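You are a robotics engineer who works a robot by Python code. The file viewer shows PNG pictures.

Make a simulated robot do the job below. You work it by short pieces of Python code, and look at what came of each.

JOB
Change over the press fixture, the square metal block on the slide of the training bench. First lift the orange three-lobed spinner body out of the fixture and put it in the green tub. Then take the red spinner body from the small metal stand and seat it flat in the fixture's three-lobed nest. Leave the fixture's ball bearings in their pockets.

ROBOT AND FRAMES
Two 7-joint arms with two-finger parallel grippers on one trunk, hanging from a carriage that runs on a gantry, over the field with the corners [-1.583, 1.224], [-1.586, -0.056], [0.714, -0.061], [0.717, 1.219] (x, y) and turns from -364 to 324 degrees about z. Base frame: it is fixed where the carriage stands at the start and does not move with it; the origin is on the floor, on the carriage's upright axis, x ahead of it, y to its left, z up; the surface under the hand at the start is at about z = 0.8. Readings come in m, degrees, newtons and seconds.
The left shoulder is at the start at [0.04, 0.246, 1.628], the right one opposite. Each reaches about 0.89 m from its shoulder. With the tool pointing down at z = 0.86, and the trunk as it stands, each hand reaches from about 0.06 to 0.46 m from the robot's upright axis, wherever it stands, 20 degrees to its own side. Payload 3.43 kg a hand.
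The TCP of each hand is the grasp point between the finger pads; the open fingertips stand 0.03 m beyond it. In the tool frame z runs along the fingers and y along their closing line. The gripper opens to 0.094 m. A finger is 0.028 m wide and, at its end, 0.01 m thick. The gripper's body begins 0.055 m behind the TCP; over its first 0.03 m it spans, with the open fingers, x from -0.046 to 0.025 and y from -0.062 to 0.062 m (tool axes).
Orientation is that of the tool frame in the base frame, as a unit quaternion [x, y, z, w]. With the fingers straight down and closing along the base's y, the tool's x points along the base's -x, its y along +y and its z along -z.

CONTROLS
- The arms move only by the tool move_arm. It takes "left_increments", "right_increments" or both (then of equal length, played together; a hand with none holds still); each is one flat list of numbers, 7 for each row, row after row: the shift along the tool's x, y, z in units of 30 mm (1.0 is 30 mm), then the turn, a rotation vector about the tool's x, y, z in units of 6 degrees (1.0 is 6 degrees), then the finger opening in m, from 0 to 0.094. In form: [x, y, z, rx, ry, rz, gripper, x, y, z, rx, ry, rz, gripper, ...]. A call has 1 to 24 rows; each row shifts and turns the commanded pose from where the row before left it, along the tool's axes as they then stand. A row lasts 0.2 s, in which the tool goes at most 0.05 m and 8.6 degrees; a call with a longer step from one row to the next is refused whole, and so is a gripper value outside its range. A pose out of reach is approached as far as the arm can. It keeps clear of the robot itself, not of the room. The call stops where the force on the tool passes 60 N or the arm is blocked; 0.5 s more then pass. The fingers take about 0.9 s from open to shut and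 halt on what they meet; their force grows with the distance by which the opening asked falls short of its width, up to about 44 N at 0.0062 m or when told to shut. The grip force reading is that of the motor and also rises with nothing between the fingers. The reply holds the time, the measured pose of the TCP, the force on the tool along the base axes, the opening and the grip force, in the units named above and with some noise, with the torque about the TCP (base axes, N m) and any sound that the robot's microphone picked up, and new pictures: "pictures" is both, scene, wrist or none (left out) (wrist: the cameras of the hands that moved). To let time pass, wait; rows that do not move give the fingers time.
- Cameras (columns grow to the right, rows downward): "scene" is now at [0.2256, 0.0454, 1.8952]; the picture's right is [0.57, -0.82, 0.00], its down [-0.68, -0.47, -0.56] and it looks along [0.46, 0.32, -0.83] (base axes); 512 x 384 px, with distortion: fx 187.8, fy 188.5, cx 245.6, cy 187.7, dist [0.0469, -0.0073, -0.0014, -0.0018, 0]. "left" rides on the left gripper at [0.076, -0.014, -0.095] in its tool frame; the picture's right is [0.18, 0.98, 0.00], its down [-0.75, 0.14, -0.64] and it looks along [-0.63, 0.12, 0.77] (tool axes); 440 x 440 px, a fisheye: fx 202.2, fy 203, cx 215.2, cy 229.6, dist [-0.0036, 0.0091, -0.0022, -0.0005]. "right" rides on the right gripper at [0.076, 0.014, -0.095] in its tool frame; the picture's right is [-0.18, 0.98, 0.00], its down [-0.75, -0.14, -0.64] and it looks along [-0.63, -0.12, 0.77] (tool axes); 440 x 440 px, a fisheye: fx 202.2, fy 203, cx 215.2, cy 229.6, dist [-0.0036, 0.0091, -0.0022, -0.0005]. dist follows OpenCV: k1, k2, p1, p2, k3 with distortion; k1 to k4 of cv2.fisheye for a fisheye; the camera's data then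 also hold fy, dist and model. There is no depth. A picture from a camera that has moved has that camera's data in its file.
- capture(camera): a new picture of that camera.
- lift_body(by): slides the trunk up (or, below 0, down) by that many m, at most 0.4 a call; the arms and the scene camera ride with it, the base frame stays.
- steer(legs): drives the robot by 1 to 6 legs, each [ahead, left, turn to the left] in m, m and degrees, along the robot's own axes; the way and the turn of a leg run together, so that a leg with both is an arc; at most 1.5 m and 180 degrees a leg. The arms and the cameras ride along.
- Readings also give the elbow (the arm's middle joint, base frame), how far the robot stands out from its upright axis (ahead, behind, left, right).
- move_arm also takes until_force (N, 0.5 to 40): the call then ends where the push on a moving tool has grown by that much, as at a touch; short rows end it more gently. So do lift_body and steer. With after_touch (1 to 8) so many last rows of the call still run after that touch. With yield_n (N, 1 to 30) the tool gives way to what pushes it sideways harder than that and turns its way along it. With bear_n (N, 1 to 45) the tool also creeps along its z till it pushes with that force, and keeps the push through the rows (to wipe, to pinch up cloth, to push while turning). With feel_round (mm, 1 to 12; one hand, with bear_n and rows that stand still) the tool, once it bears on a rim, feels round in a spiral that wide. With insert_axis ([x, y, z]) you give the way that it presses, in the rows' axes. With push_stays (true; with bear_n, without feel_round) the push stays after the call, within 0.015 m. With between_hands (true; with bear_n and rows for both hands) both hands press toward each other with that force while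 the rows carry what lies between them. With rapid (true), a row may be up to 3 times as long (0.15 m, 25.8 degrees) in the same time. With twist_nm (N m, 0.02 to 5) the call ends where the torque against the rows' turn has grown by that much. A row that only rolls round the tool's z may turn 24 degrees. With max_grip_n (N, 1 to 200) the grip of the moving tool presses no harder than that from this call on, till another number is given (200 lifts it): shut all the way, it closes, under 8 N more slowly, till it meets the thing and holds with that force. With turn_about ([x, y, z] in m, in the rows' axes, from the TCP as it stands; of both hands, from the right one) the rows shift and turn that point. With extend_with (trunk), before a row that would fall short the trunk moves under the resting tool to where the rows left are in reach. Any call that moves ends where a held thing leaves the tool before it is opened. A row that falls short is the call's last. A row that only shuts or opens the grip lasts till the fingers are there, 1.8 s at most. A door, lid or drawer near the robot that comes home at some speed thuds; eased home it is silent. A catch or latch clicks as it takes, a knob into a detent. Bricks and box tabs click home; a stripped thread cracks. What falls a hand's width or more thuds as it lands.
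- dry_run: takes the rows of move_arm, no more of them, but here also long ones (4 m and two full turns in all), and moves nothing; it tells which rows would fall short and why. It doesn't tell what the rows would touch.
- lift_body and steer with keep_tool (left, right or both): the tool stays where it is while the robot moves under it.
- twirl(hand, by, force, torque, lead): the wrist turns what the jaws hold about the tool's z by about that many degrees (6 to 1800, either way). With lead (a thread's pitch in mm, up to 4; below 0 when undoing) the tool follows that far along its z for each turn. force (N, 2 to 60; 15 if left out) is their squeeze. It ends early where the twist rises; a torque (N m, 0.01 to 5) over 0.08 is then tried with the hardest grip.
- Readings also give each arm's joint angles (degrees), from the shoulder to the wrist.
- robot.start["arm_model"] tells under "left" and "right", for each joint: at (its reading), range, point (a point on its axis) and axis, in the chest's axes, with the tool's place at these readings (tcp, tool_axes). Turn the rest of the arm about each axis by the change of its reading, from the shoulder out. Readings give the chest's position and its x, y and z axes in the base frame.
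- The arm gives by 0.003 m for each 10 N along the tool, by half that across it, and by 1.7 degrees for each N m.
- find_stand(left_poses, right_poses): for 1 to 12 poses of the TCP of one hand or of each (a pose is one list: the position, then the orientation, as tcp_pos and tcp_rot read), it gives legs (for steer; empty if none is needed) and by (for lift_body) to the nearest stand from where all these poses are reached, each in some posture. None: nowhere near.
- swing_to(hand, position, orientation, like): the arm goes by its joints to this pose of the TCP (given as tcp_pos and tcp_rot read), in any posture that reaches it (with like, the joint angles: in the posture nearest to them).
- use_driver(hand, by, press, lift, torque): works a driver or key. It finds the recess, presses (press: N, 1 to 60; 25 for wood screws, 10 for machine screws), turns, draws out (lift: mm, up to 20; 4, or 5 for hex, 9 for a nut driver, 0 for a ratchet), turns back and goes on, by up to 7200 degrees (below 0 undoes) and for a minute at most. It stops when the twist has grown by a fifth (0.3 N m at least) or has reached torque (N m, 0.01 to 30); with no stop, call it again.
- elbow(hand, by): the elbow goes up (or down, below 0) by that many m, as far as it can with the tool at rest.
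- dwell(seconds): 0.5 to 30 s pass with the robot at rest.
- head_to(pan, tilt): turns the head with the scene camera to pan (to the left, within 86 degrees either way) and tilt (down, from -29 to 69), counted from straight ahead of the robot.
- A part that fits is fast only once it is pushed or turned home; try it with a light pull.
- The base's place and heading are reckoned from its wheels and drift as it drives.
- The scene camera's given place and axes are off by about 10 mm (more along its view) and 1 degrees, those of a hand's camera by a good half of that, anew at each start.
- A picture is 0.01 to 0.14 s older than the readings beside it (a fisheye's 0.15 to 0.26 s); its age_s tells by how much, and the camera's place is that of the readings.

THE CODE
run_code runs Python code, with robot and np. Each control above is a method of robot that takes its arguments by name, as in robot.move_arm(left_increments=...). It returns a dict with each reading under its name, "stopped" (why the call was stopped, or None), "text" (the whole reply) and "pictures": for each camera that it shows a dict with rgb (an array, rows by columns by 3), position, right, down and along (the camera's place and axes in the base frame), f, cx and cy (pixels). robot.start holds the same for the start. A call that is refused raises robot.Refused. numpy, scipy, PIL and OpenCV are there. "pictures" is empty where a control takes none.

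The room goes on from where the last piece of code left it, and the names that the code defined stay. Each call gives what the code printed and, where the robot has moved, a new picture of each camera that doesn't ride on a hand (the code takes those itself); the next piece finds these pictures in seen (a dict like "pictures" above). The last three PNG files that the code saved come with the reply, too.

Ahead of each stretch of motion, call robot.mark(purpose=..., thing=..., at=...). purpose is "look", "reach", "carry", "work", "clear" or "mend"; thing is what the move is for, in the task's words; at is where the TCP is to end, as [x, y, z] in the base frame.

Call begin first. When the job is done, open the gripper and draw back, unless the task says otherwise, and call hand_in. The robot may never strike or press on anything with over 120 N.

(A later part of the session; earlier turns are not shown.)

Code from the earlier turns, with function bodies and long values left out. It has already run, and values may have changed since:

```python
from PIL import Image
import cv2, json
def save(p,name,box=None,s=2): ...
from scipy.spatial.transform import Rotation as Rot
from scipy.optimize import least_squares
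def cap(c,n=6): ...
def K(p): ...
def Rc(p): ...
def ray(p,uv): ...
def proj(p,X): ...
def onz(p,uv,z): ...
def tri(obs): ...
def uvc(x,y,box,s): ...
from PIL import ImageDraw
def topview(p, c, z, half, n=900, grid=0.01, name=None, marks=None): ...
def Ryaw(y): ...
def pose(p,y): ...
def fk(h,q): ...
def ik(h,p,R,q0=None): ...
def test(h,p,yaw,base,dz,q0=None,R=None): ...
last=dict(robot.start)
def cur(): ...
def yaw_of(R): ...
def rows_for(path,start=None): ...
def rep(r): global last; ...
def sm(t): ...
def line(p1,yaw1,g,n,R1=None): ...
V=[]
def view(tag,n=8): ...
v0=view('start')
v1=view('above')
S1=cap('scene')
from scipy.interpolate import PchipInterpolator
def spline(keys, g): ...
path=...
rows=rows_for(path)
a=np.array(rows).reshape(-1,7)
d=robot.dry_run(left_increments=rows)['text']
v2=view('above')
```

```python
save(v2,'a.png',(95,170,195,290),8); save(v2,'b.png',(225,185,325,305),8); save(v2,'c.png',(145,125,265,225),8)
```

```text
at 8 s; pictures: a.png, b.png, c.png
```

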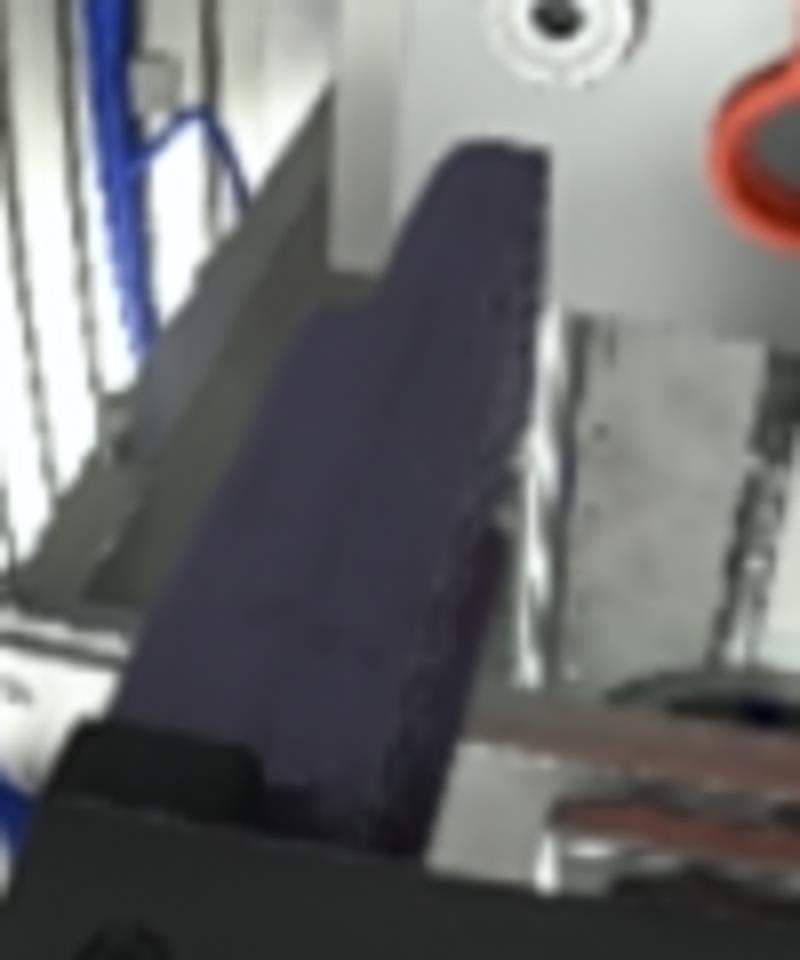

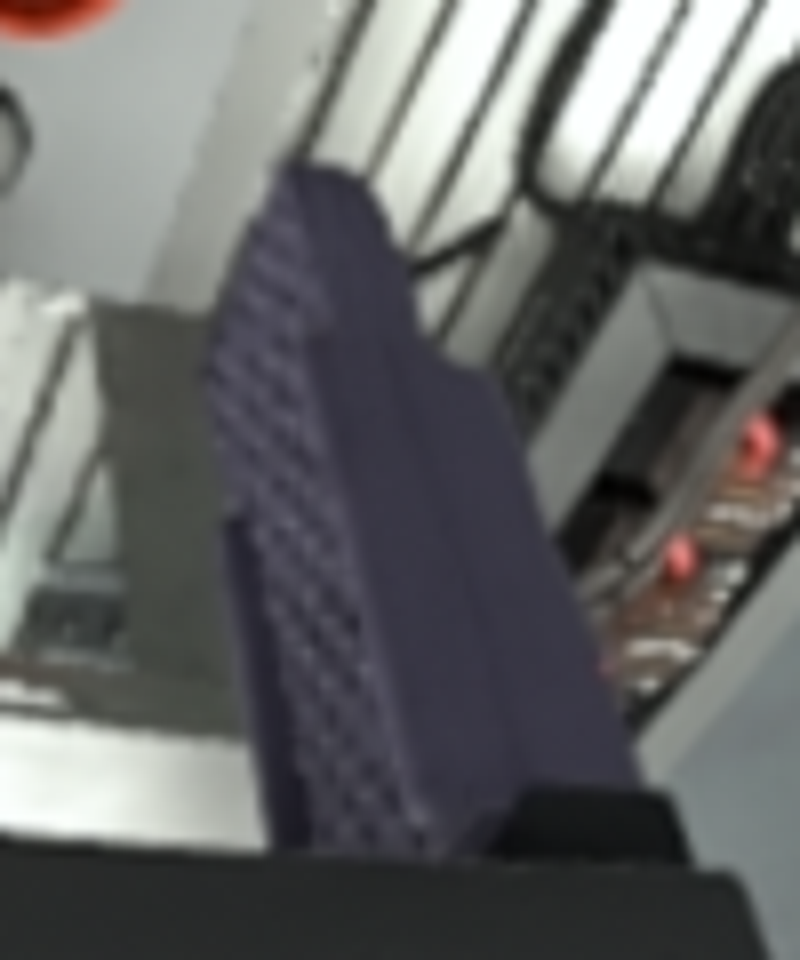

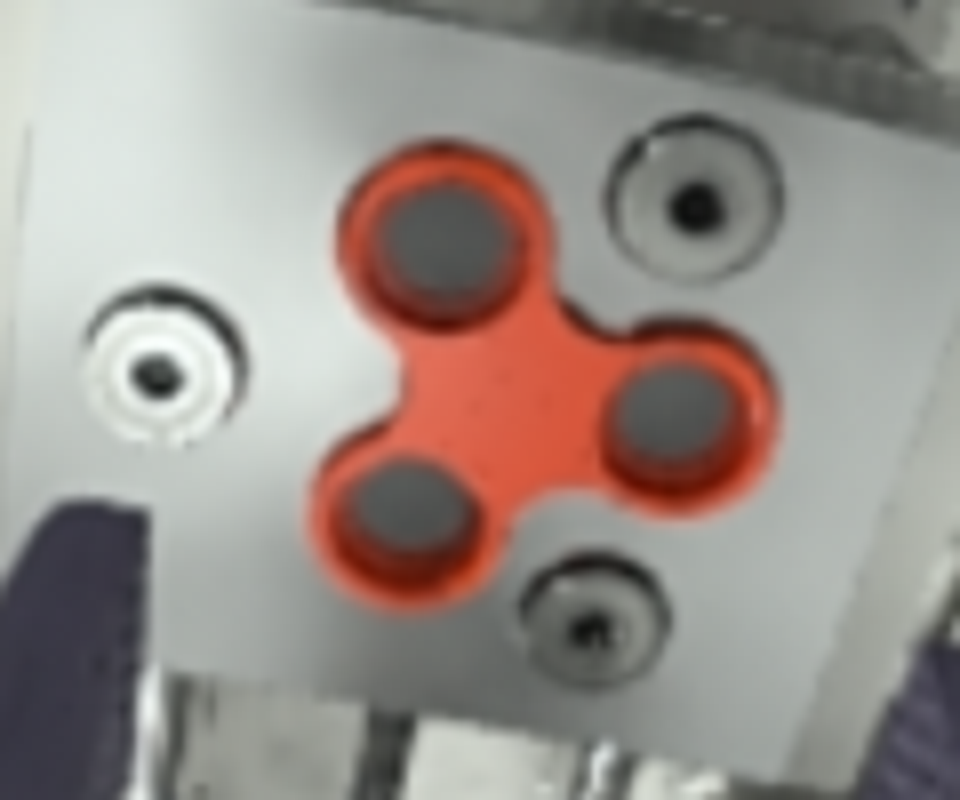

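```python
def tv2uv(p,c,z,half,u,v,n=900):
    return proj(p,[c[0]+half-(v+.5)/n*2*half,c[1]+half-(u+.5)/n*2*half,z])[0]
OBS={}
def add(vi,c,z,half,d,p=None):
    for k,(u,v) in d.items(): OBS.setdefault(k,{})[vi]=tv2uv(p or V[vi],c,z,half,u,v)
add(0,(0.49,0.27),0.96,0.12,dict(bf=(477,301),bp=(359,576),bm=(627,567),lp=(414,455),lm=(580,443),ln=(503,590),s1=(677,209),s2=(667,742)))
add(1,(0.48,0.26),0.957,0.1,dict(bf=(432,222),bp=(291,556),bm=(615,545),lp=(355,408),lm=(558,396),ln=(465,574),s1=(681,107),s2=(674,760)))
add(2,(0.48,0.26),0.957,0.1,dict(bf=(343,276),bp=(207,609),bm=(532,599),lp=(264,463),lm=(475,449),ln=(380,629),s1=(627,162),s2=(623,806)))
add(0,(0.7,0.2),0.8,0.3,dict(c1=(355,496),c2=(550,503),r1=(452,484),r2=(629,490),w=(349,565),ft=(115,122),m1=(652,726),m2=(652,826)))
add(1,(0.7,0.2),0.8,0.3,dict(c1=(353,496),c2=(547,501),r1=(449,482),r2=(627,488),w=(348,564),ft=(111,121),m1=(641,724),m2=(641,822)))
add(2,(0.7,0.2),0.8,0.3,dict(c1=(334,513),c2=(527,518),r1=(426,498),r2=(603,504),w=(329,581),ft=(92,136),m1=(580,743),m2=(580,848)))
for k,a,b in [('bolt1',(549,162),(696,234)),('bolt2',(688,222),(780,298)),('bolt3',(504,315),(629,361)),('bolt4',(636,352),(716,400))]:
    OBS[k]={0:np.array(a)/2-.25,1:np.array(b)/2-.25}
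# nominal camera in the tool frame
for v in V:
    p,R=v['tcp']; print(R.inv().apply(v['position']-p),np.round(R.inv().as_matrix()@Rc(v),4).T.ravel())
p,R=v0['tcp']; tC=np.mean([v['tcp'][1].inv().apply(v['position']-v['tcp'][0]) for v in V],0)
RC=Rot.from_matrix([v['tcp'][1].inv().as_matrix()@Rc(v) for v in V]).mean().as_matrix()
toolcam=dict(v0); toolcam.update(position=tC,right=RC[:,0],down=RC[:,1],along=RC[:,2])
def corr(p,he,dv=None):
    q=dict(p); R=Rot.from_matrix(Rc(p)).as_matrix(); pos=p['position']+R@he[3:6]; R=R@Rot.from_rotvec(he[:3]).as_matrix()
    if dv is not None: R=Rot.from_rotvec(dv[:3]).as_matrix()@R; pos=pos+dv[3:]
    q.update(position=pos,right=R[:,0],down=R[:,1],along=R[:,2]); return q
TIPS=[(-0.036,uvc(548,150,(95,170),8)),(0.036,uvc(287,168,(225,185),8)),(0.047,uvc(520,548,(200,130),7)),(-0.047,tv2uv(v0,(0.7,0.2),0.8,0.3,422,402))]
def BA(usetips=True,vis=None):
    keys=list(OBS); nv=len(V)
    X0=np.array([tri([(V[i],uv) for i,uv in OBS[k].items()])[0] for k in keys])
    def f(x):
        he=x[:6]; a=x[6]; dv=x[7:7+6*nv].reshape(-1,6); X=x[7+6*nv:].reshape(-1,3)
        C=[corr(V[i],he,dv[i]) for i in range(nv)]; r=[]
        for k,Xk in zip(keys,X):
            for i,uv in OBS[k].items(): r+=list((proj(C[i],Xk)[0]-uv)/0.4)
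        if usetips:
            T=corr(toolcam,he)
            for y,uv in TIPS: r+=list((proj(T,[a,y,0.03])[0]-uv)/0.8)
        r+=list(he[:3]/0.015)+list(he[3:]/0.006)+[(a-0.009)/0.005]+list((dv[:,:3]/0.001).ravel())+list((dv[:,3:]/0.0006).ravel())
        return np.array(r)
    s=least_squares(f,np.r_[np.zeros(6),0.009,np.zeros(6*nv),X0.ravel()],x_scale='jac')
    sd=np.sqrt(np.diag(np.linalg.inv(s.jac.T@s.jac)))
    print('cost',s.cost,len(s.fun),'rot',np.degrees(s.x[:3]),np.degrees(sd[:3]),'t',s.x[3:6],sd[3:6],'t tool',RC@s.x[3:6],'a',s.x[6],sd[6])
    X=dict(zip(keys,s.x[7+6*nv:].reshape(-1,3))); SD=dict(zip(keys,sd[7+6*nv:].reshape(-1,3)))
    for k in keys: print('  ',k,X[k],SD[k])
    return s.x[:6],X
he,X=BA(False)
print(onz(corr(toolcam,he),[t[1] for t in TIPS],0.03)); print(onz(toolcam,[t[1] for t in TIPS],0.03))
he,X=BA(True)
```

```text
[ 0.077  -0.0134 -0.0942] [ 0.1823  0.9832  0.0023 -0.7538  0.1412 -0.6417 -0.6314  0.1154  0.7669]
[ 0.079 -0.014 -0.094] [ 0.1859  0.9826  0.     -0.7523  0.1423 -0.6433 -0.6321  0.1195  0.7655]
[ 0.0757 -0.0115 -0.0942] [ 0.1843  0.9829 -0.0002 -0.7537  0.1412 -0.6419 -0.6309  0.1185  0.7668]
cost 10.799340468053941 137 rot [-0.096  -0.0787  0.3594] [0.197  0.5174 0.5708] t [ 0.0038 -0.0091 -0.0072] [0.0021 0.0041 0.0047] t tool [0.0121 0.0016 0.0003] a 0.009 0.005
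   bf [0.5159 0.2669 0.9667] [0.0009 0.0009 0.0069]
   bp [0.4447 0.2975 0.9647] [0.0018 0.0017 0.0069]
   bm [0.4466 0.2277 0.9651] [0.0018 0.0016 0.0071]
   lp [0.4762 0.2836 0.9673] [0.0014 0.0013 0.0069]
   lm [0.4789 0.2397 0.965 ] [0.0013 0.0012 0.007 ]
   ln [0.4406 0.2601 0.9655] [0.0018 0.0016 0.0069]
   s1 [0.5436 0.2088 0.9535] [0.001  0.0011 0.0072]
   s2 [0.3976 0.211  0.9519] [0.0026 0.0022 0.0072]
   c1 [0.6578 0.2648 0.7967] [0.0023 0.0016 0.0092]
   c2 [0.6522 0.1354 0.7988] [0.003  0.0025 0.0098]
   r1 [0.6629 0.2023 0.8046] [0.0026 0.0018 0.0093]
   r2 [0.6577 0.0862 0.8056] [0.0037 0.0034 0.0102]
   w [0.6122 0.2686 0.796 ] [0.0016 0.0012 0.0091]
   ft [0.9102 0.425  0.7973] [0.0071 0.0056 0.0099]
   m1 [0.4966 0.1139 0.8733] [0.0021 0.0028 0.0087]
   m2 [0.4409 0.1143 0.8736] [0.0026 0.003  0.0085]
   bolt1 [0.4495 0.3687 1.1702] [0.0025 0.0023 0.0059]
   bolt2 [0.4501 0.4025 1.1706] [0.0027 0.0028 0.006 ]
   bolt3 [0.4835 0.3679 1.1705] [0.0022 0.002  0.0059]
   bolt4 [0.4843 0.4026 1.1696] [0.0025 0.0026 0.006 ]
[[ 0.0177 -0.0354  0.03  ]
 [ 0.0157  0.0364  0.03  ]
 [ 0.0158  0.0474  0.03  ]
 [ 0.0177 -0.0461  0.03  ]]
[[ 0.0054 -0.0371  0.03  ]
 [ 0.004   0.0349  0.03  ]
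 [ 0.0042  0.0458  0.03  ]
 [ 0.0053 -0.0478  0.03  ]]
cost 13.48800918536128 145 rot [-0.0422  0.4519 -0.2754] [0.1771 0.3385 0.3069] t [ 0.0022 -0.009  -0.0081] [0.0009 0.0013 0.001 ] t tool [ 0.0123 -0.     -0.0004] a 0.016842336401846257 0.0013784318183628292
   bf [0.516  0.2663 0.9689] [0.0007 0.0007 0.0026]
   bp [0.4448 0.2958 0.9668] [0.001  0.0009 0.0025]
   bm [0.4477 0.2263 0.9674] [0.0009 0.001  0.0027]
   lp [0.4763 0.2824 0.9695] [0.0008 0.0008 0.0026]
   lm [0.4796 0.2387 0.9673] [0.0007 0.0009 0.0027]
   ln [0.4413 0.2585 0.9678] [0.001  0.001  0.0026]
   s1 [0.5443 0.209  0.9559] [0.0008 0.0009 0.003 ]
   s2 [0.3993 0.2091 0.9543] [0.0013 0.0014 0.0029]
   c1 [0.6571 0.2662 0.7996] [0.002  0.0012 0.0062]
   c2 [0.6534 0.1375 0.802 ] [0.0026 0.0019 0.007 ]
   r1 [0.6631 0.2041 0.8076] [0.0023 0.0013 0.0063]
   r2 [0.6595 0.0887 0.8089] [0.0031 0.0026 0.0075]
   w [0.6118 0.2694 0.799 ] [0.0015 0.0011 0.0061]
   ft [0.9059 0.4292 0.8   ] [0.0061 0.0042 0.0076]
   m1 [0.499  0.114  0.8764] [0.0012 0.0021 0.0053]
   m2 [0.4436 0.1136 0.8767] [0.0014 0.0022 0.005 ]
   bolt1 [0.4486 0.3668 1.1712] [0.0013 0.0011 0.0017]
   bolt2 [0.4488 0.4004 1.1715] [0.0015 0.0017 0.0019]
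   bolt3 [0.4825 0.3664 1.1715] [0.0013 0.001  0.0017]
   bolt4 [0.4829 0.4011 1.1706] [0.0014 0.0016 0.0019]
at 8 s; pictures: none, as the robot has not moved
```

```python
for i in range(3):
    r=robot.capture(camera='left'); print(r['text'][:300].replace('\n',' | '),r['pictures']['left']['position'],r['pictures']['left']['rgb'][200,200])
tC=np.array([0.076,-0.014,-0.095]); toolcam['position']=tC
T=corr(toolcam,he)
print(onz(T,[uvc(287,168,(225,185),8),uvc(208,375,(225,185),8),uvc(520,548,(200,130),7),uvc(437,715,(200,130),7)],0.03))
def overlay(p,cam,pts,name,box,s=8,cols=None):
    im=Image.fromarray(p['rgb']).crop(box); im=im.resize((im.width*s,im.height*s),Image.BICUBIC); d=ImageDraw.Draw(im)
    if not isinstance(pts,list): pts=[pts]
    for j,P_ in enumerate(pts):
        for u,v in proj(cam,P_):
            u=(u-box[0]+.5)*s; v=(v-box[1]+.5)*s; d.ellipse((u-1.2,v-1.2,u+1.2,v+1.2),fill=[(0,255,0),(0,255,255),(255,255,0)][j%3])
    im.save(name)
def pad(y):
    return np.array([[x,y,z] for x in (-0.014,0.014) for z in np.linspace(-0.04,0.03,30)]+[[x,y,0.03] for x in np.linspace(-0.014,0.014,15)])
def bright(p,g=0.55):
    q=dict(p); q['rgb']=(255*(p['rgb']/255.)**g).astype(np.uint8); return q
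overlay(bright(v2),T,[pad(0.036),pad(-0.036)],'a.png',(225,185,325,305))
overlay(bright(v0),T,[pad(0.047),pad(-0.047)],'b.png',(235,185,335,305))
overlay(bright(v0),T,[pad(0.047),pad(-0.047)],'c.png',(80,170,180,290))
```

```text
taken [0.4807 0.1798 1.179 ] [138  83  71]
taken [0.4807 0.1798 1.179 ] [156  94  81]
taken [0.4807 0.1798 1.179 ] [151  91  78]
[[ 0.0146  0.0354  0.03  ]
 [-0.0113  0.0356  0.03  ]
 [ 0.0149  0.0465  0.03  ]
 [-0.0098  0.0453  0.03  ]]
at 8 s; pictures: a.png, b.png, c.png
```

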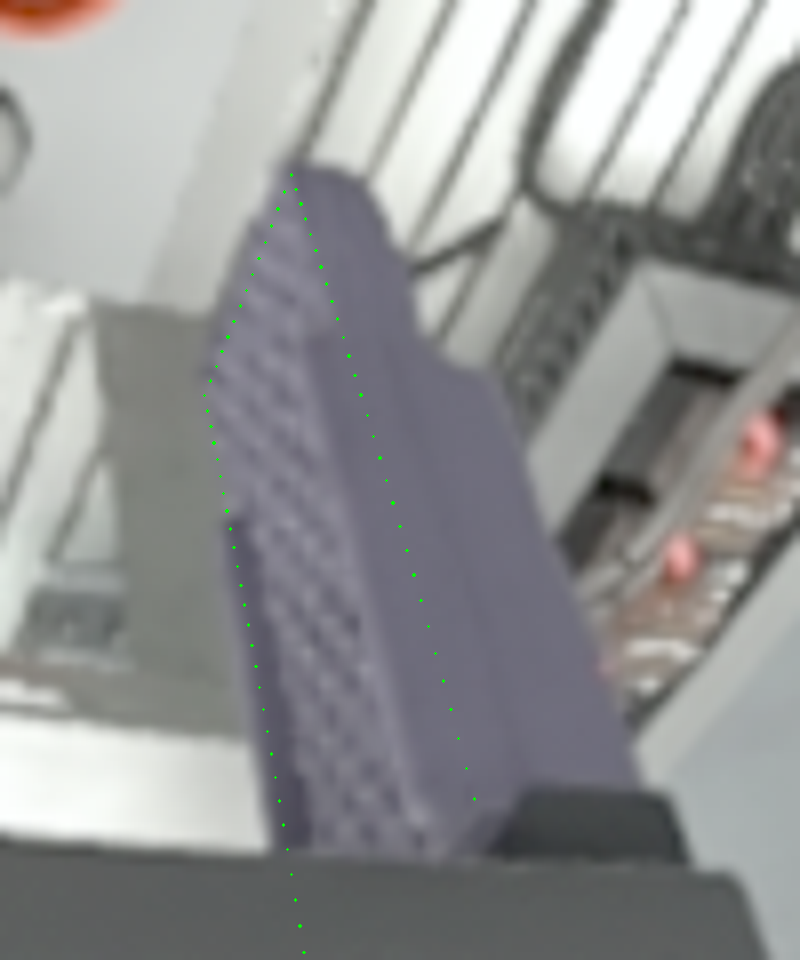

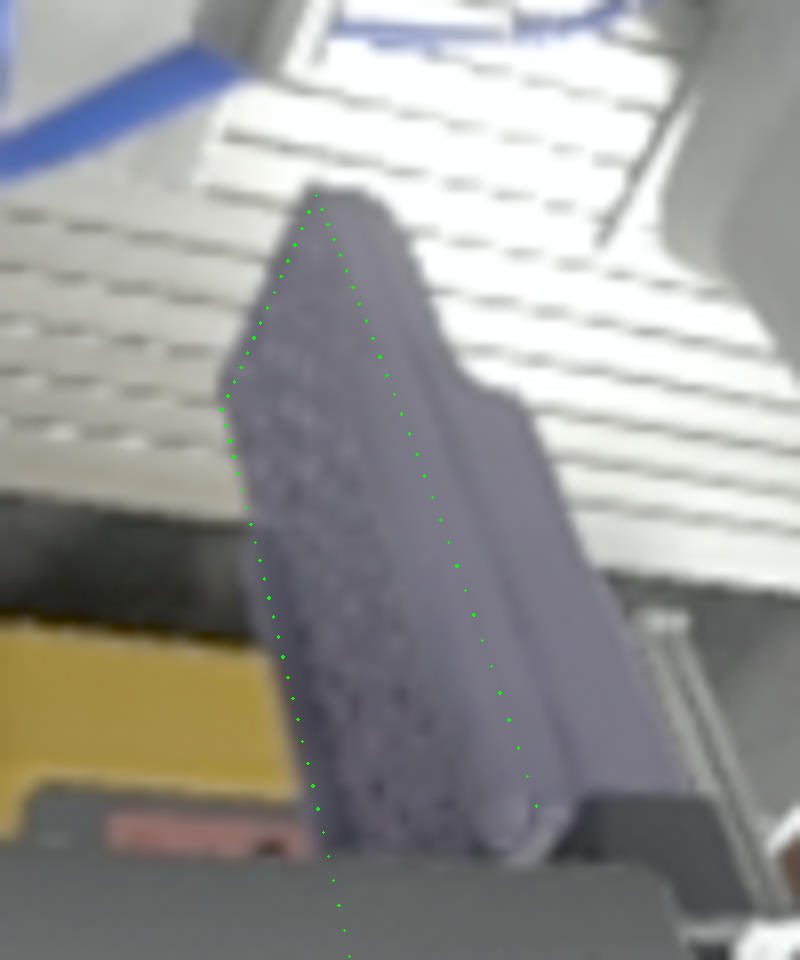

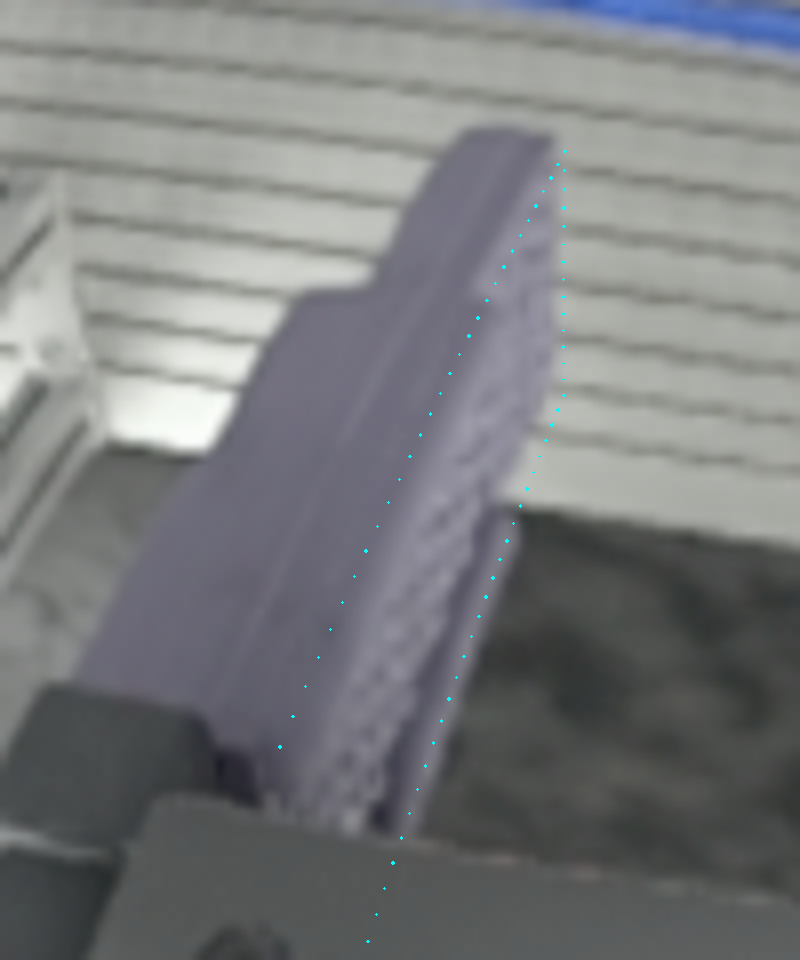

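```python
def redness(p):
    a=p['rgb'].astype(np.float32); return (a[...,0]-(a[...,1]+a[...,2])/2)/(a[...,0]+15)
def edgepts(p,cam,c,rad=0.047,lev=None,s=6):
    m=redness(p); t=np.linspace(0,2*np.pi,40)
    ring=proj(cam,np.c_[c[0]+rad*np.cos(t),c[1]+rad*np.sin(t),np.full(40,c[2])])
    M=np.zeros(m.shape,np.uint8); cv2.fillPoly(M,[ring.round().astype(np.int32)],1)
    if lev is None:
        hi=np.median(m[(M>0)&(m>0.3)]); lo=np.median(m[(M>0)&(m<0.2)]); lev=(hi+lo)/2
    big=cv2.resize(m*M,None,fx=s,fy=s,interpolation=cv2.INTER_LINEAR)
    cs,_=cv2.findContours((big>lev).astype(np.uint8),cv2.RETR_LIST,cv2.CHAIN_APPROX_NONE)
    return (np.vstack([c_[::4,0] for c_ in cs if len(c_)>40])+.5)/s-.5
def sd_parts(xy,sh):
    Lr,Ro,Rh,Rn=sh
    r=np.hypot(xy[:,0],xy[:,1]); a=np.abs((np.arctan2(xy[:,1],xy[:,0])+np.pi/3)%(2*np.pi/3)-np.pi/3)
    q=np.c_[r*np.cos(a),r*np.sin(a)]
    D=Lr/2+np.sqrt(max((Ro+Rn)**2-0.75*Lr**2,1e-10)); N=D*np.array([.5,.8660254]); Lc=np.array([Lr,0])
    dl=np.linalg.norm(q-Lc,axis=1); dn=np.linalg.norm(q-N,axis=1); e=N-Lc
    inner=(e[0]*(q[:,1]-Lc[1])-e[1]*(q[:,0]-Lc[0]))>0
    return np.where(inner,Rn-dn,dl-Ro),Rh-dl
def sil(cam,uv,c,R,sh,hout,hin):
    d=R.inv().apply(ray(cam,uv)); o=R.inv().apply(cam['position']-c)
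    at=lambda h:(o+d*((-h-o[2])/d[:,2])[:,None])[:,:2]
    so=np.min([sd_parts(at(h),sh)[0] for h in np.linspace(0,hout,4)],0)
    si=np.min([sd_parts(at(h),sh)[1] for h in (0,hin)],0)
    return np.maximum(so,si)
def Rz(a): return Rot.from_euler('z',a,degrees=True)
def outline(c,R,sh,h=0,holes=True,n=36):
    Lr,Ro,Rh,Rn=sh; D=Lr/2+np.sqrt((Ro+Rn)**2-0.75*Lr**2); N=D*np.array([.5,.8660254]); a0=np.arctan2(N[1],N[0]-Lr)
    t=np.linspace(-a0,a0,n); P_=[np.c_[Lr+Ro*np.cos(t),Ro*np.sin(t)]]
    b=a0-np.pi/3; t=np.linspace(-b,b,n//3)+np.pi+np.pi/3; P_.append(N+Rn*np.c_[np.cos(t),np.sin(t)])
    if holes: t=np.linspace(0,2*np.pi,n); P_.append(np.c_[Lr+Rh*np.cos(t),Rh*np.sin(t)])
    P_=np.vstack(P_); P_=np.c_[P_,np.full(len(P_),-h)]
    return R.apply(np.vstack([Rz(a).apply(P_) for a in (0,120,240)]))+c
c0=np.array([0.4657,0.26,0.968])
CC=[corr(v,he) for v in V]; E=[edgepts(v,c,c0) for v,c in zip(V,CC)]
def f(x): return np.concatenate([sil(c,e,x[:3]/1000,Rz(x[3]),x[4:8]/1000,x[8]/1000,x[9]/1000) for c,e in zip(CC,E)])*1000
s=least_squares(f,np.r_[c0*1000,184,25,15,11,10,4,7],loss='soft_l1',f_scale=0.3); print(s.x,np.std(s.fun))
SH=s.x[4:8]/1000; xo=s.x
for c,e in zip(CC,E):
    s2=least_squares(lambda x:sil(c,e,x[:3]/1000,Rz(x[3]),SH,xo[8]/1000,xo[9]/1000)*1000,xo[:4],loss='soft_l1',f_scale=0.3); print(s2.x,np.std(s2.fun))
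overlay(v2,CC[2],[outline(xo[:3]/1000,Rz(xo[3]),SH)],'a.png',(145,125,265,225))
topview(CC[2],(0.47,0.26),xo[2]/1000,0.07,grid=0.01,name='b.png');
```

```text
[465.7519 260.1268 968.5094 184.201   23.9447  15.2201   8.1025   9.6233
   1.8908   6.3238] 0.54581833347025
[465.7398 260.7584 969.309  183.7017] 0.38777942673783083
[465.8959 259.7456 968.0034 184.2067] 0.30193911659723344
[465.552  260.0821 968.7798 184.705 ] 0.5464265355832625
at 8 s; pictures: a.png, b.png
```

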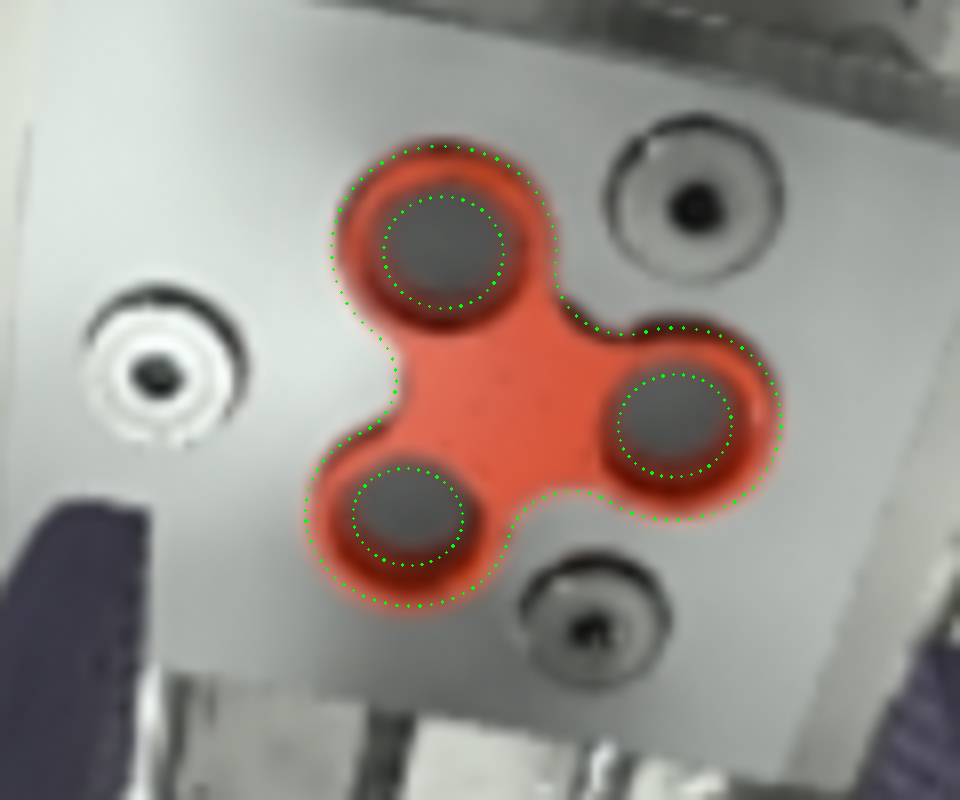

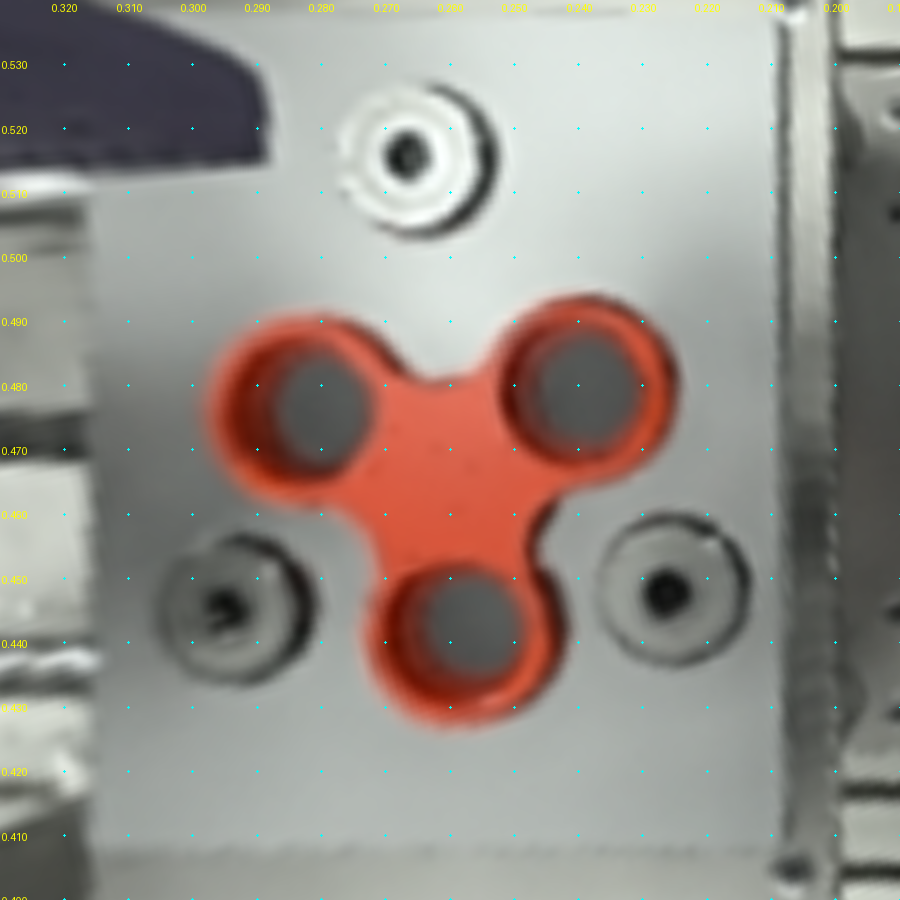

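```python
def tcp_from_cam(p):
    R=Rot.from_matrix(Rc(p)@RC.T); return p['position']-R.apply(tC),R
def cur():
    p,R=np.array(last['left_tcp_pos'],float),Rot.from_quat(last['left_tcp_rot'])
    if V and V[-1].get('t')==last['time_s']:
        p2,R2=tcp_from_cam(V[-1]); return (p+p2)/2,Rot.concatenate([R,R2]).mean()
    return p,R
_view=view
def view(tag,n=8):
    p=_view(tag,n); p['t']=last['time_s']; a,b=tcp_from_cam(p); print('  tcp from cam',a,np.round(yaw_of(b),2)); return p
v2['t']=last['time_s']; print(tcp_from_cam(v2)[0],yaw_of(tcp_from_cam(v2)[1]))
robot.mark(purpose='reach',thing='orange spinner body',at=[0.4584,0.2612,0.995])
rep(robot.move_arm(left_increments=rows_for(line((0.4584,0.2612,1.013),94.3,0.069,8))))
v3=view('pregrasp')
C3=corr(v3,he)
def padw(v,z=None,w=None):
    p,R=tcp_from_cam(v); w=w or v['w']; P_=[]
    for sg in (-1,1):
        P_+=[[x,sg*(w/2+t),0.03] for x in np.linspace(-0.0115,0.016,20) for t in (0,0.01)]+[[x,sg*(w/2+t),0.03] for x in (-0.0115,0.016) for t in np.linspace(0,0.01,8)]
    P_=R.apply(P_)+p
    if z is not None: P_[:,2]=z
    return P_
save(v3,'l.png',(110,110,330,290),5)
topview(C3,(0.465,0.26),0.968,0.07,grid=0.01,name='b.png',marks=padw(v3));
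```

```text
[0.4633 0.2541 1.0832] [92.4409  0.6053  0.1377]
stopped: None | t 10.1 tcp [0.4586 0.2636 1.0132] ypr [93.97 -0.08  0.08] F [0.0, 0.6, -0.1] T [0.0, -0.01, 0.0] w 0.0691 gf 0.1 
  q [6.8, -1.9, 1.9, 73.8, 13.2, -80.3, 79.2] elbow [0.1078, 0.2367, 1.2959] base [-0.0004, 0.0026, 0.1] chest [0.0005, 0.0008, 1.6265] rtcp [0.6283, -0.1279, 1.2508]
{"left joints allow a turn about the tool's z of": [360.0, -80.0], 'stops so far': '1, the hardest at 65 N'}
view 3 pregrasp cam std [0. 0. 0.]
  tcp from cam [0.4577 0.2629 1.0148] [94.01  0.05  0.02]
at 10 s; pictures: scene, l.png, b.png
```

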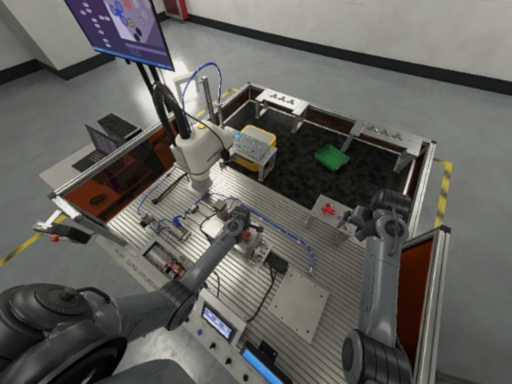

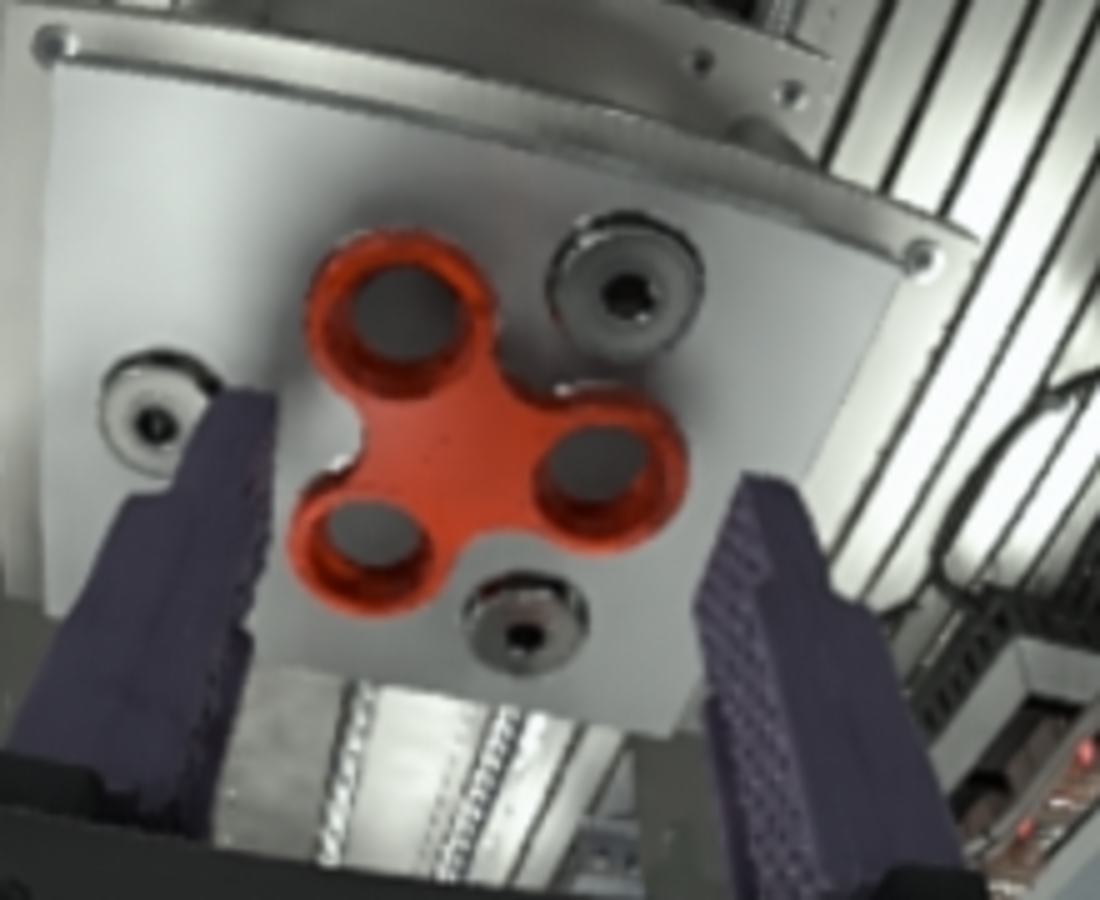

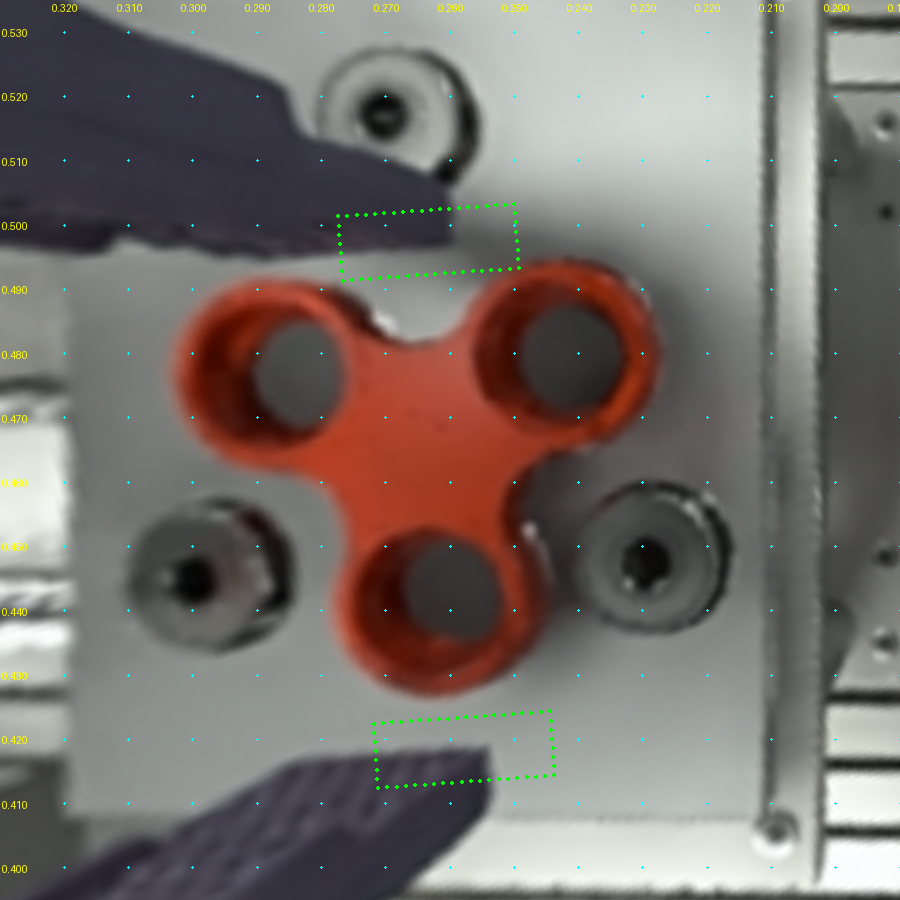

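```python
add(3,(0.465,0.26),0.968,0.07,dict(bf=(383,116),bp=(192,579),bm=(646,563),lp=(271,375),lm=(548,354),ln=(430,602),s2=(776,830)),p=C3)
OBS['s1'][3]=uvc(53,45,(110,110),5)
add(2,(0.47,0.26),xo[2]/1000,0.07,dict(bf=(408,157),bp=(224,609),bm=(665,593),lp=(302,409),lm=(572,392),ln=(457,634),s2=(793,871)),p=CC[2])
OBS['h1']={3:uvc(700,62,(110,110),5),2:tv2uv(v2,(0.48,0.26),0.957,0.1,703,616)}
OBS['h2']={3:uvc(792,95,(110,110),5),2:tv2uv(v2,(0.48,0.26),0.957,0.1,703,689)}
OBS['h3']={3:tv2uv(C3,(0.465,0.26),0.968,0.07,886,212),2:tv2uv(v2,(0.48,0.26),0.957,0.1,704,322)}
OBS['h4']={3:tv2uv(C3,(0.465,0.26),0.968,0.07,886,125),2:tv2uv(v2,(0.48,0.26),0.957,0.1,704,247)}
def fuse(v):
    if v.get('fused'): return
    a,R=tcp_from_cam(v); v['position']=v['position']+(v['tcp'][0]-a)/2; v['fused']=True
for v in V: fuse(v)
FAR=[(0.036,uvc(208,380,(225,185),8)),(0.047,uvc(218,392,(235,185),8))]
def BA():
    keys=list(OBS); nv=max(max(o) for o in OBS.values())+1
    X0=np.array([tri([(corr(V[i],he),uv) for i,uv in OBS[k].items()])[0] for k in keys])
    idx=[[j for j,k in enumerate(keys) if i in OBS[k]] for i in range(nv)]
    uvs=[np.array([OBS[keys[j]][i] for j in idx[i]]) for i in range(nv)]
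    def f(x):
        h=x[:6]; a=x[6]; dv=x[7:7+6*nv].reshape(-1,6); X=x[7+6*nv:].reshape(-1,3); r=[]
        for i in range(nv):
            if idx[i]: r+=list(((proj(corr(V[i],h,dv[i]),X[idx[i]])-uvs[i])/0.35).ravel())
        T=corr(toolcam,h)
        for y,uv in TIPS: r+=list((proj(T,[a,y,0.03])[0]-uv)/0.8)
        for y,uv in FAR: r+=list((proj(T,[-a,y,0.03])[0]-uv)/1.5)
        r+=list(h[:3]/0.012)+list(h[3:]/0.006)+[(a-0.0138)/0.0007]+list((dv[:,:3]/0.0015).ravel())+list((dv[:,3:]/0.0008).ravel())
        return np.array(r)
    s=least_squares(f,np.r_[he,0.014,np.zeros(6*nv),X0.ravel()],x_scale='jac')
    sd=np.sqrt(np.diag(np.linalg.inv(s.jac.T@s.jac)))
    print('cost',s.cost,len(s.fun),'rot',np.degrees(s.x[:3]),np.degrees(sd[:3]),'t tool',RC@s.x[3:6],sd[3:6],'a',s.x[6],sd[6])
    X=dict(zip(keys,s.x[7+6*nv:].reshape(-1,3))); DV=s.x[7:7+6*nv].reshape(-1,6); print(DV)
    for k in keys[:10]: print('  ',k,X[k])
    return s.x[:6],X,DV
he,X,DV=BA()
c=(X['lp']+X['lm']+X['ln'])/3; print(c,[ (np.linalg.norm((X[k]-c)[:2]),np.degrees(np.arctan2(*(X[k]-c)[1::-1]))) for k in ('lp','lm','ln','bf')])
a,R=tcp_from_cam(v3); a=a+DV[3,3:]; print(a,'in tool',R.inv().apply(c-a))
```

```text
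cost 23.646310834562676 187 rot [-0.0168  0.2805  0.0806] [0.1643 0.3019 0.2441] t tool [ 0.0113  0.0011 -0.0006] [0.0009 0.0006 0.0009] a 0.014034443783112978 0.00041839826508810864
[[ 0.0003  0.0003  0.0017 -0.0001 -0.0001 -0.0001]
 [ 0.0002  0.0006 -0.0013 -0.0009  0.0005 -0.0006]
 [ 0.0014  0.0003 -0.0015  0.0003  0.001   0.0006]
 [-0.0011 -0.0007  0.0007  0.0007 -0.0013  0.0002]]
   bf [0.5165 0.2679 0.97  ]
   bp [0.4459 0.2979 0.9694]
   bm [0.448  0.2287 0.9692]
   lp [0.4771 0.2843 0.9711]
   lm [0.4798 0.2419 0.9723]
   ln [0.4422 0.261  0.9703]
   s1 [0.5443 0.2105 0.9561]
   s2 [0.3999 0.2119 0.9559]
   c1 [0.6575 0.2671 0.8   ]
   c2 [0.6531 0.1383 0.8015]
[0.4664 0.2624 0.9713] [(np.float64(0.02436767959681918), np.float64(63.922103457045644)), (np.float64(0.024494527787829283), np.float64(-56.69616087090246)), (np.float64(0.024202689883278915), np.float64(-176.64789612036725)), (np.float64(0.05040661582465049), np.float64(6.29380981322989))]
[0.4589 0.2619 1.0142] in tool [-0.     -0.0076  0.0429]
at 10 s; pictures: none, as the robot has not moved
```

```python
def zrows(steps,g): 
    return [v for s in steps for v in (0,0,s/30,0,0,0,g)]
rep(robot.move_arm(left_increments=zrows([2,4,4,3,2]+[1]*8,0.069),until_force=3))
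v4=view('touch'); fuse(v4)
save(v4,'l.png',(110,110,330,290),5)
```

```text
stopped: stopped in row 6 (left hand): the force on the tool changed by as much as was asked; the commanded pose now lies on the row's line, as far along as the tool got | t 11.8 tcp [0.46   0.2617 1.0002] ypr [93.97 -0.08  0.08] F [0.0, -0.6, 0.3] T [-0.05, 0.0, -0.05] w 0.0691 gf 0.1 
  q [7.6, -2.3, 2.6, 70.5, 12.8, -77.7, 79.0] elbow [0.1151, 0.2342, 1.297] base [-0.0003, 0.0026, 0.1] chest [0.0006, 0.0008, 1.6265] rtcp [0.6284, -0.1279, 1.2508]
{"left joints allow a turn about the tool's z of": [360.0, -70.0], 'stops so far': '1, the hardest at 65 N', 'stopped in row 6 (left hand)': "the force on the tool changed by as much as was asked; the commanded pose now lies on the row's line, as far along as the tool got"}
view 4 touch cam std [0. 0. 0.]
  tcp from cam [0.4579 0.2618 0.9992] [94.02 -0.03  0.08]
at 12 s; pictures: scene, l.png
```

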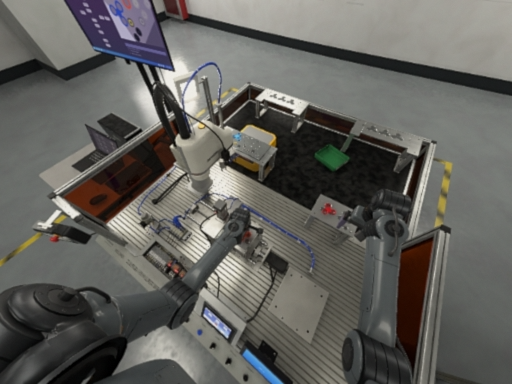

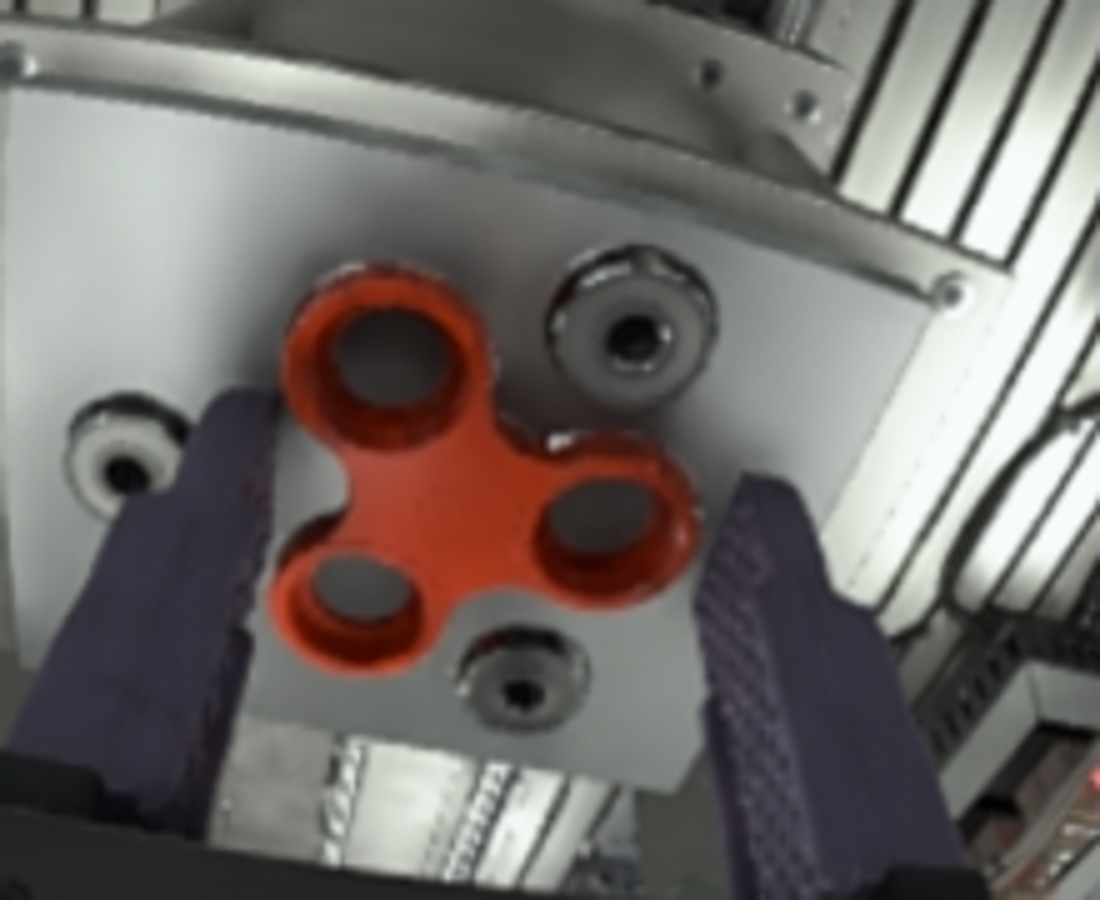

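```python
C4=corr(v4,he)
def padw(v,z=None,w=None):
    p,R=tcp_from_cam(v); w=w or v['w']; P_=[]
    for sg in (-1,1):
        P_+=[[x,sg*(w/2+t),0.03] for x in np.linspace(-0.014,0.014,20) for t in (0,0.01)]+[[x,sg*(w/2+t),0.03] for x in (-0.014,0.014) for t in np.linspace(0,0.01,8)]
    P_=R.apply(P_)+p
    if z is not None: P_[:,2]=z
    return P_
b=(110,110)
for k,uv in dict(bf=(124,475),bp=(521,692),bm=(635,341),s1=(14,63),s2=(951,294),h1=(709,74),h2=(803,105)).items(): OBS[k][4]=uvc(*uv,b,5)
OBS['k1']={4:uvc(675,793,b,5),3:uvc(670,738,b,5),2:uvc(785,768,(145,125),8),1:tv2uv(v1,(0.48,0.26),0.957,0.1,175,733),0:uvc(831,203,(100,25),8)}
he4,X4,DV4=BA(); print(X4['k1'])
topview(bright(C4,0.7),(0.465,0.26),0.970,0.07,grid=0.01,name='b.png',marks=padw(v4))
save(bright(v4,0.6),'l.png',(115,155,205,255),11)
save(bright(v4,0.6),'l2.png',(195,155,295,255),11)
```

```text
cost 48.82553156612364 217 rot [0.0039 0.3338 0.0674] [0.1555 0.2958 0.2383] t tool [ 0.0112  0.001  -0.0006] [0.0008 0.0006 0.0009] a 0.014013177506566743 0.00041385762082733784
[[ 0.0003  0.0006  0.0017 -0.0001 -0.0001 -0.0001]
 [ 0.0003  0.0003 -0.0017 -0.0009  0.0005 -0.0008]
 [ 0.0023  0.0011 -0.0027  0.0005  0.0009  0.001 ]
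 [-0.0009 -0.0007  0.0004  0.0007 -0.0012  0.0001]
 [-0.001  -0.0008  0.0017 -0.0002 -0.     -0.0002]]
   bf [0.5167 0.268  0.9702]
   bp [0.4459 0.2979 0.9694]
   bm [0.448  0.2288 0.9695]
   lp [0.4771 0.2844 0.9713]
   lm [0.4799 0.2421 0.9725]
   ln [0.4423 0.2611 0.9705]
   s1 [0.5443 0.2106 0.9556]
   s2 [0.3999 0.212  0.9561]
   c1 [0.6574 0.2673 0.8   ]
   c2 [0.6533 0.1384 0.801 ]
[0.4067 0.3225 0.9641]
at 12 s; pictures: b.png, l.png, l2.png
```

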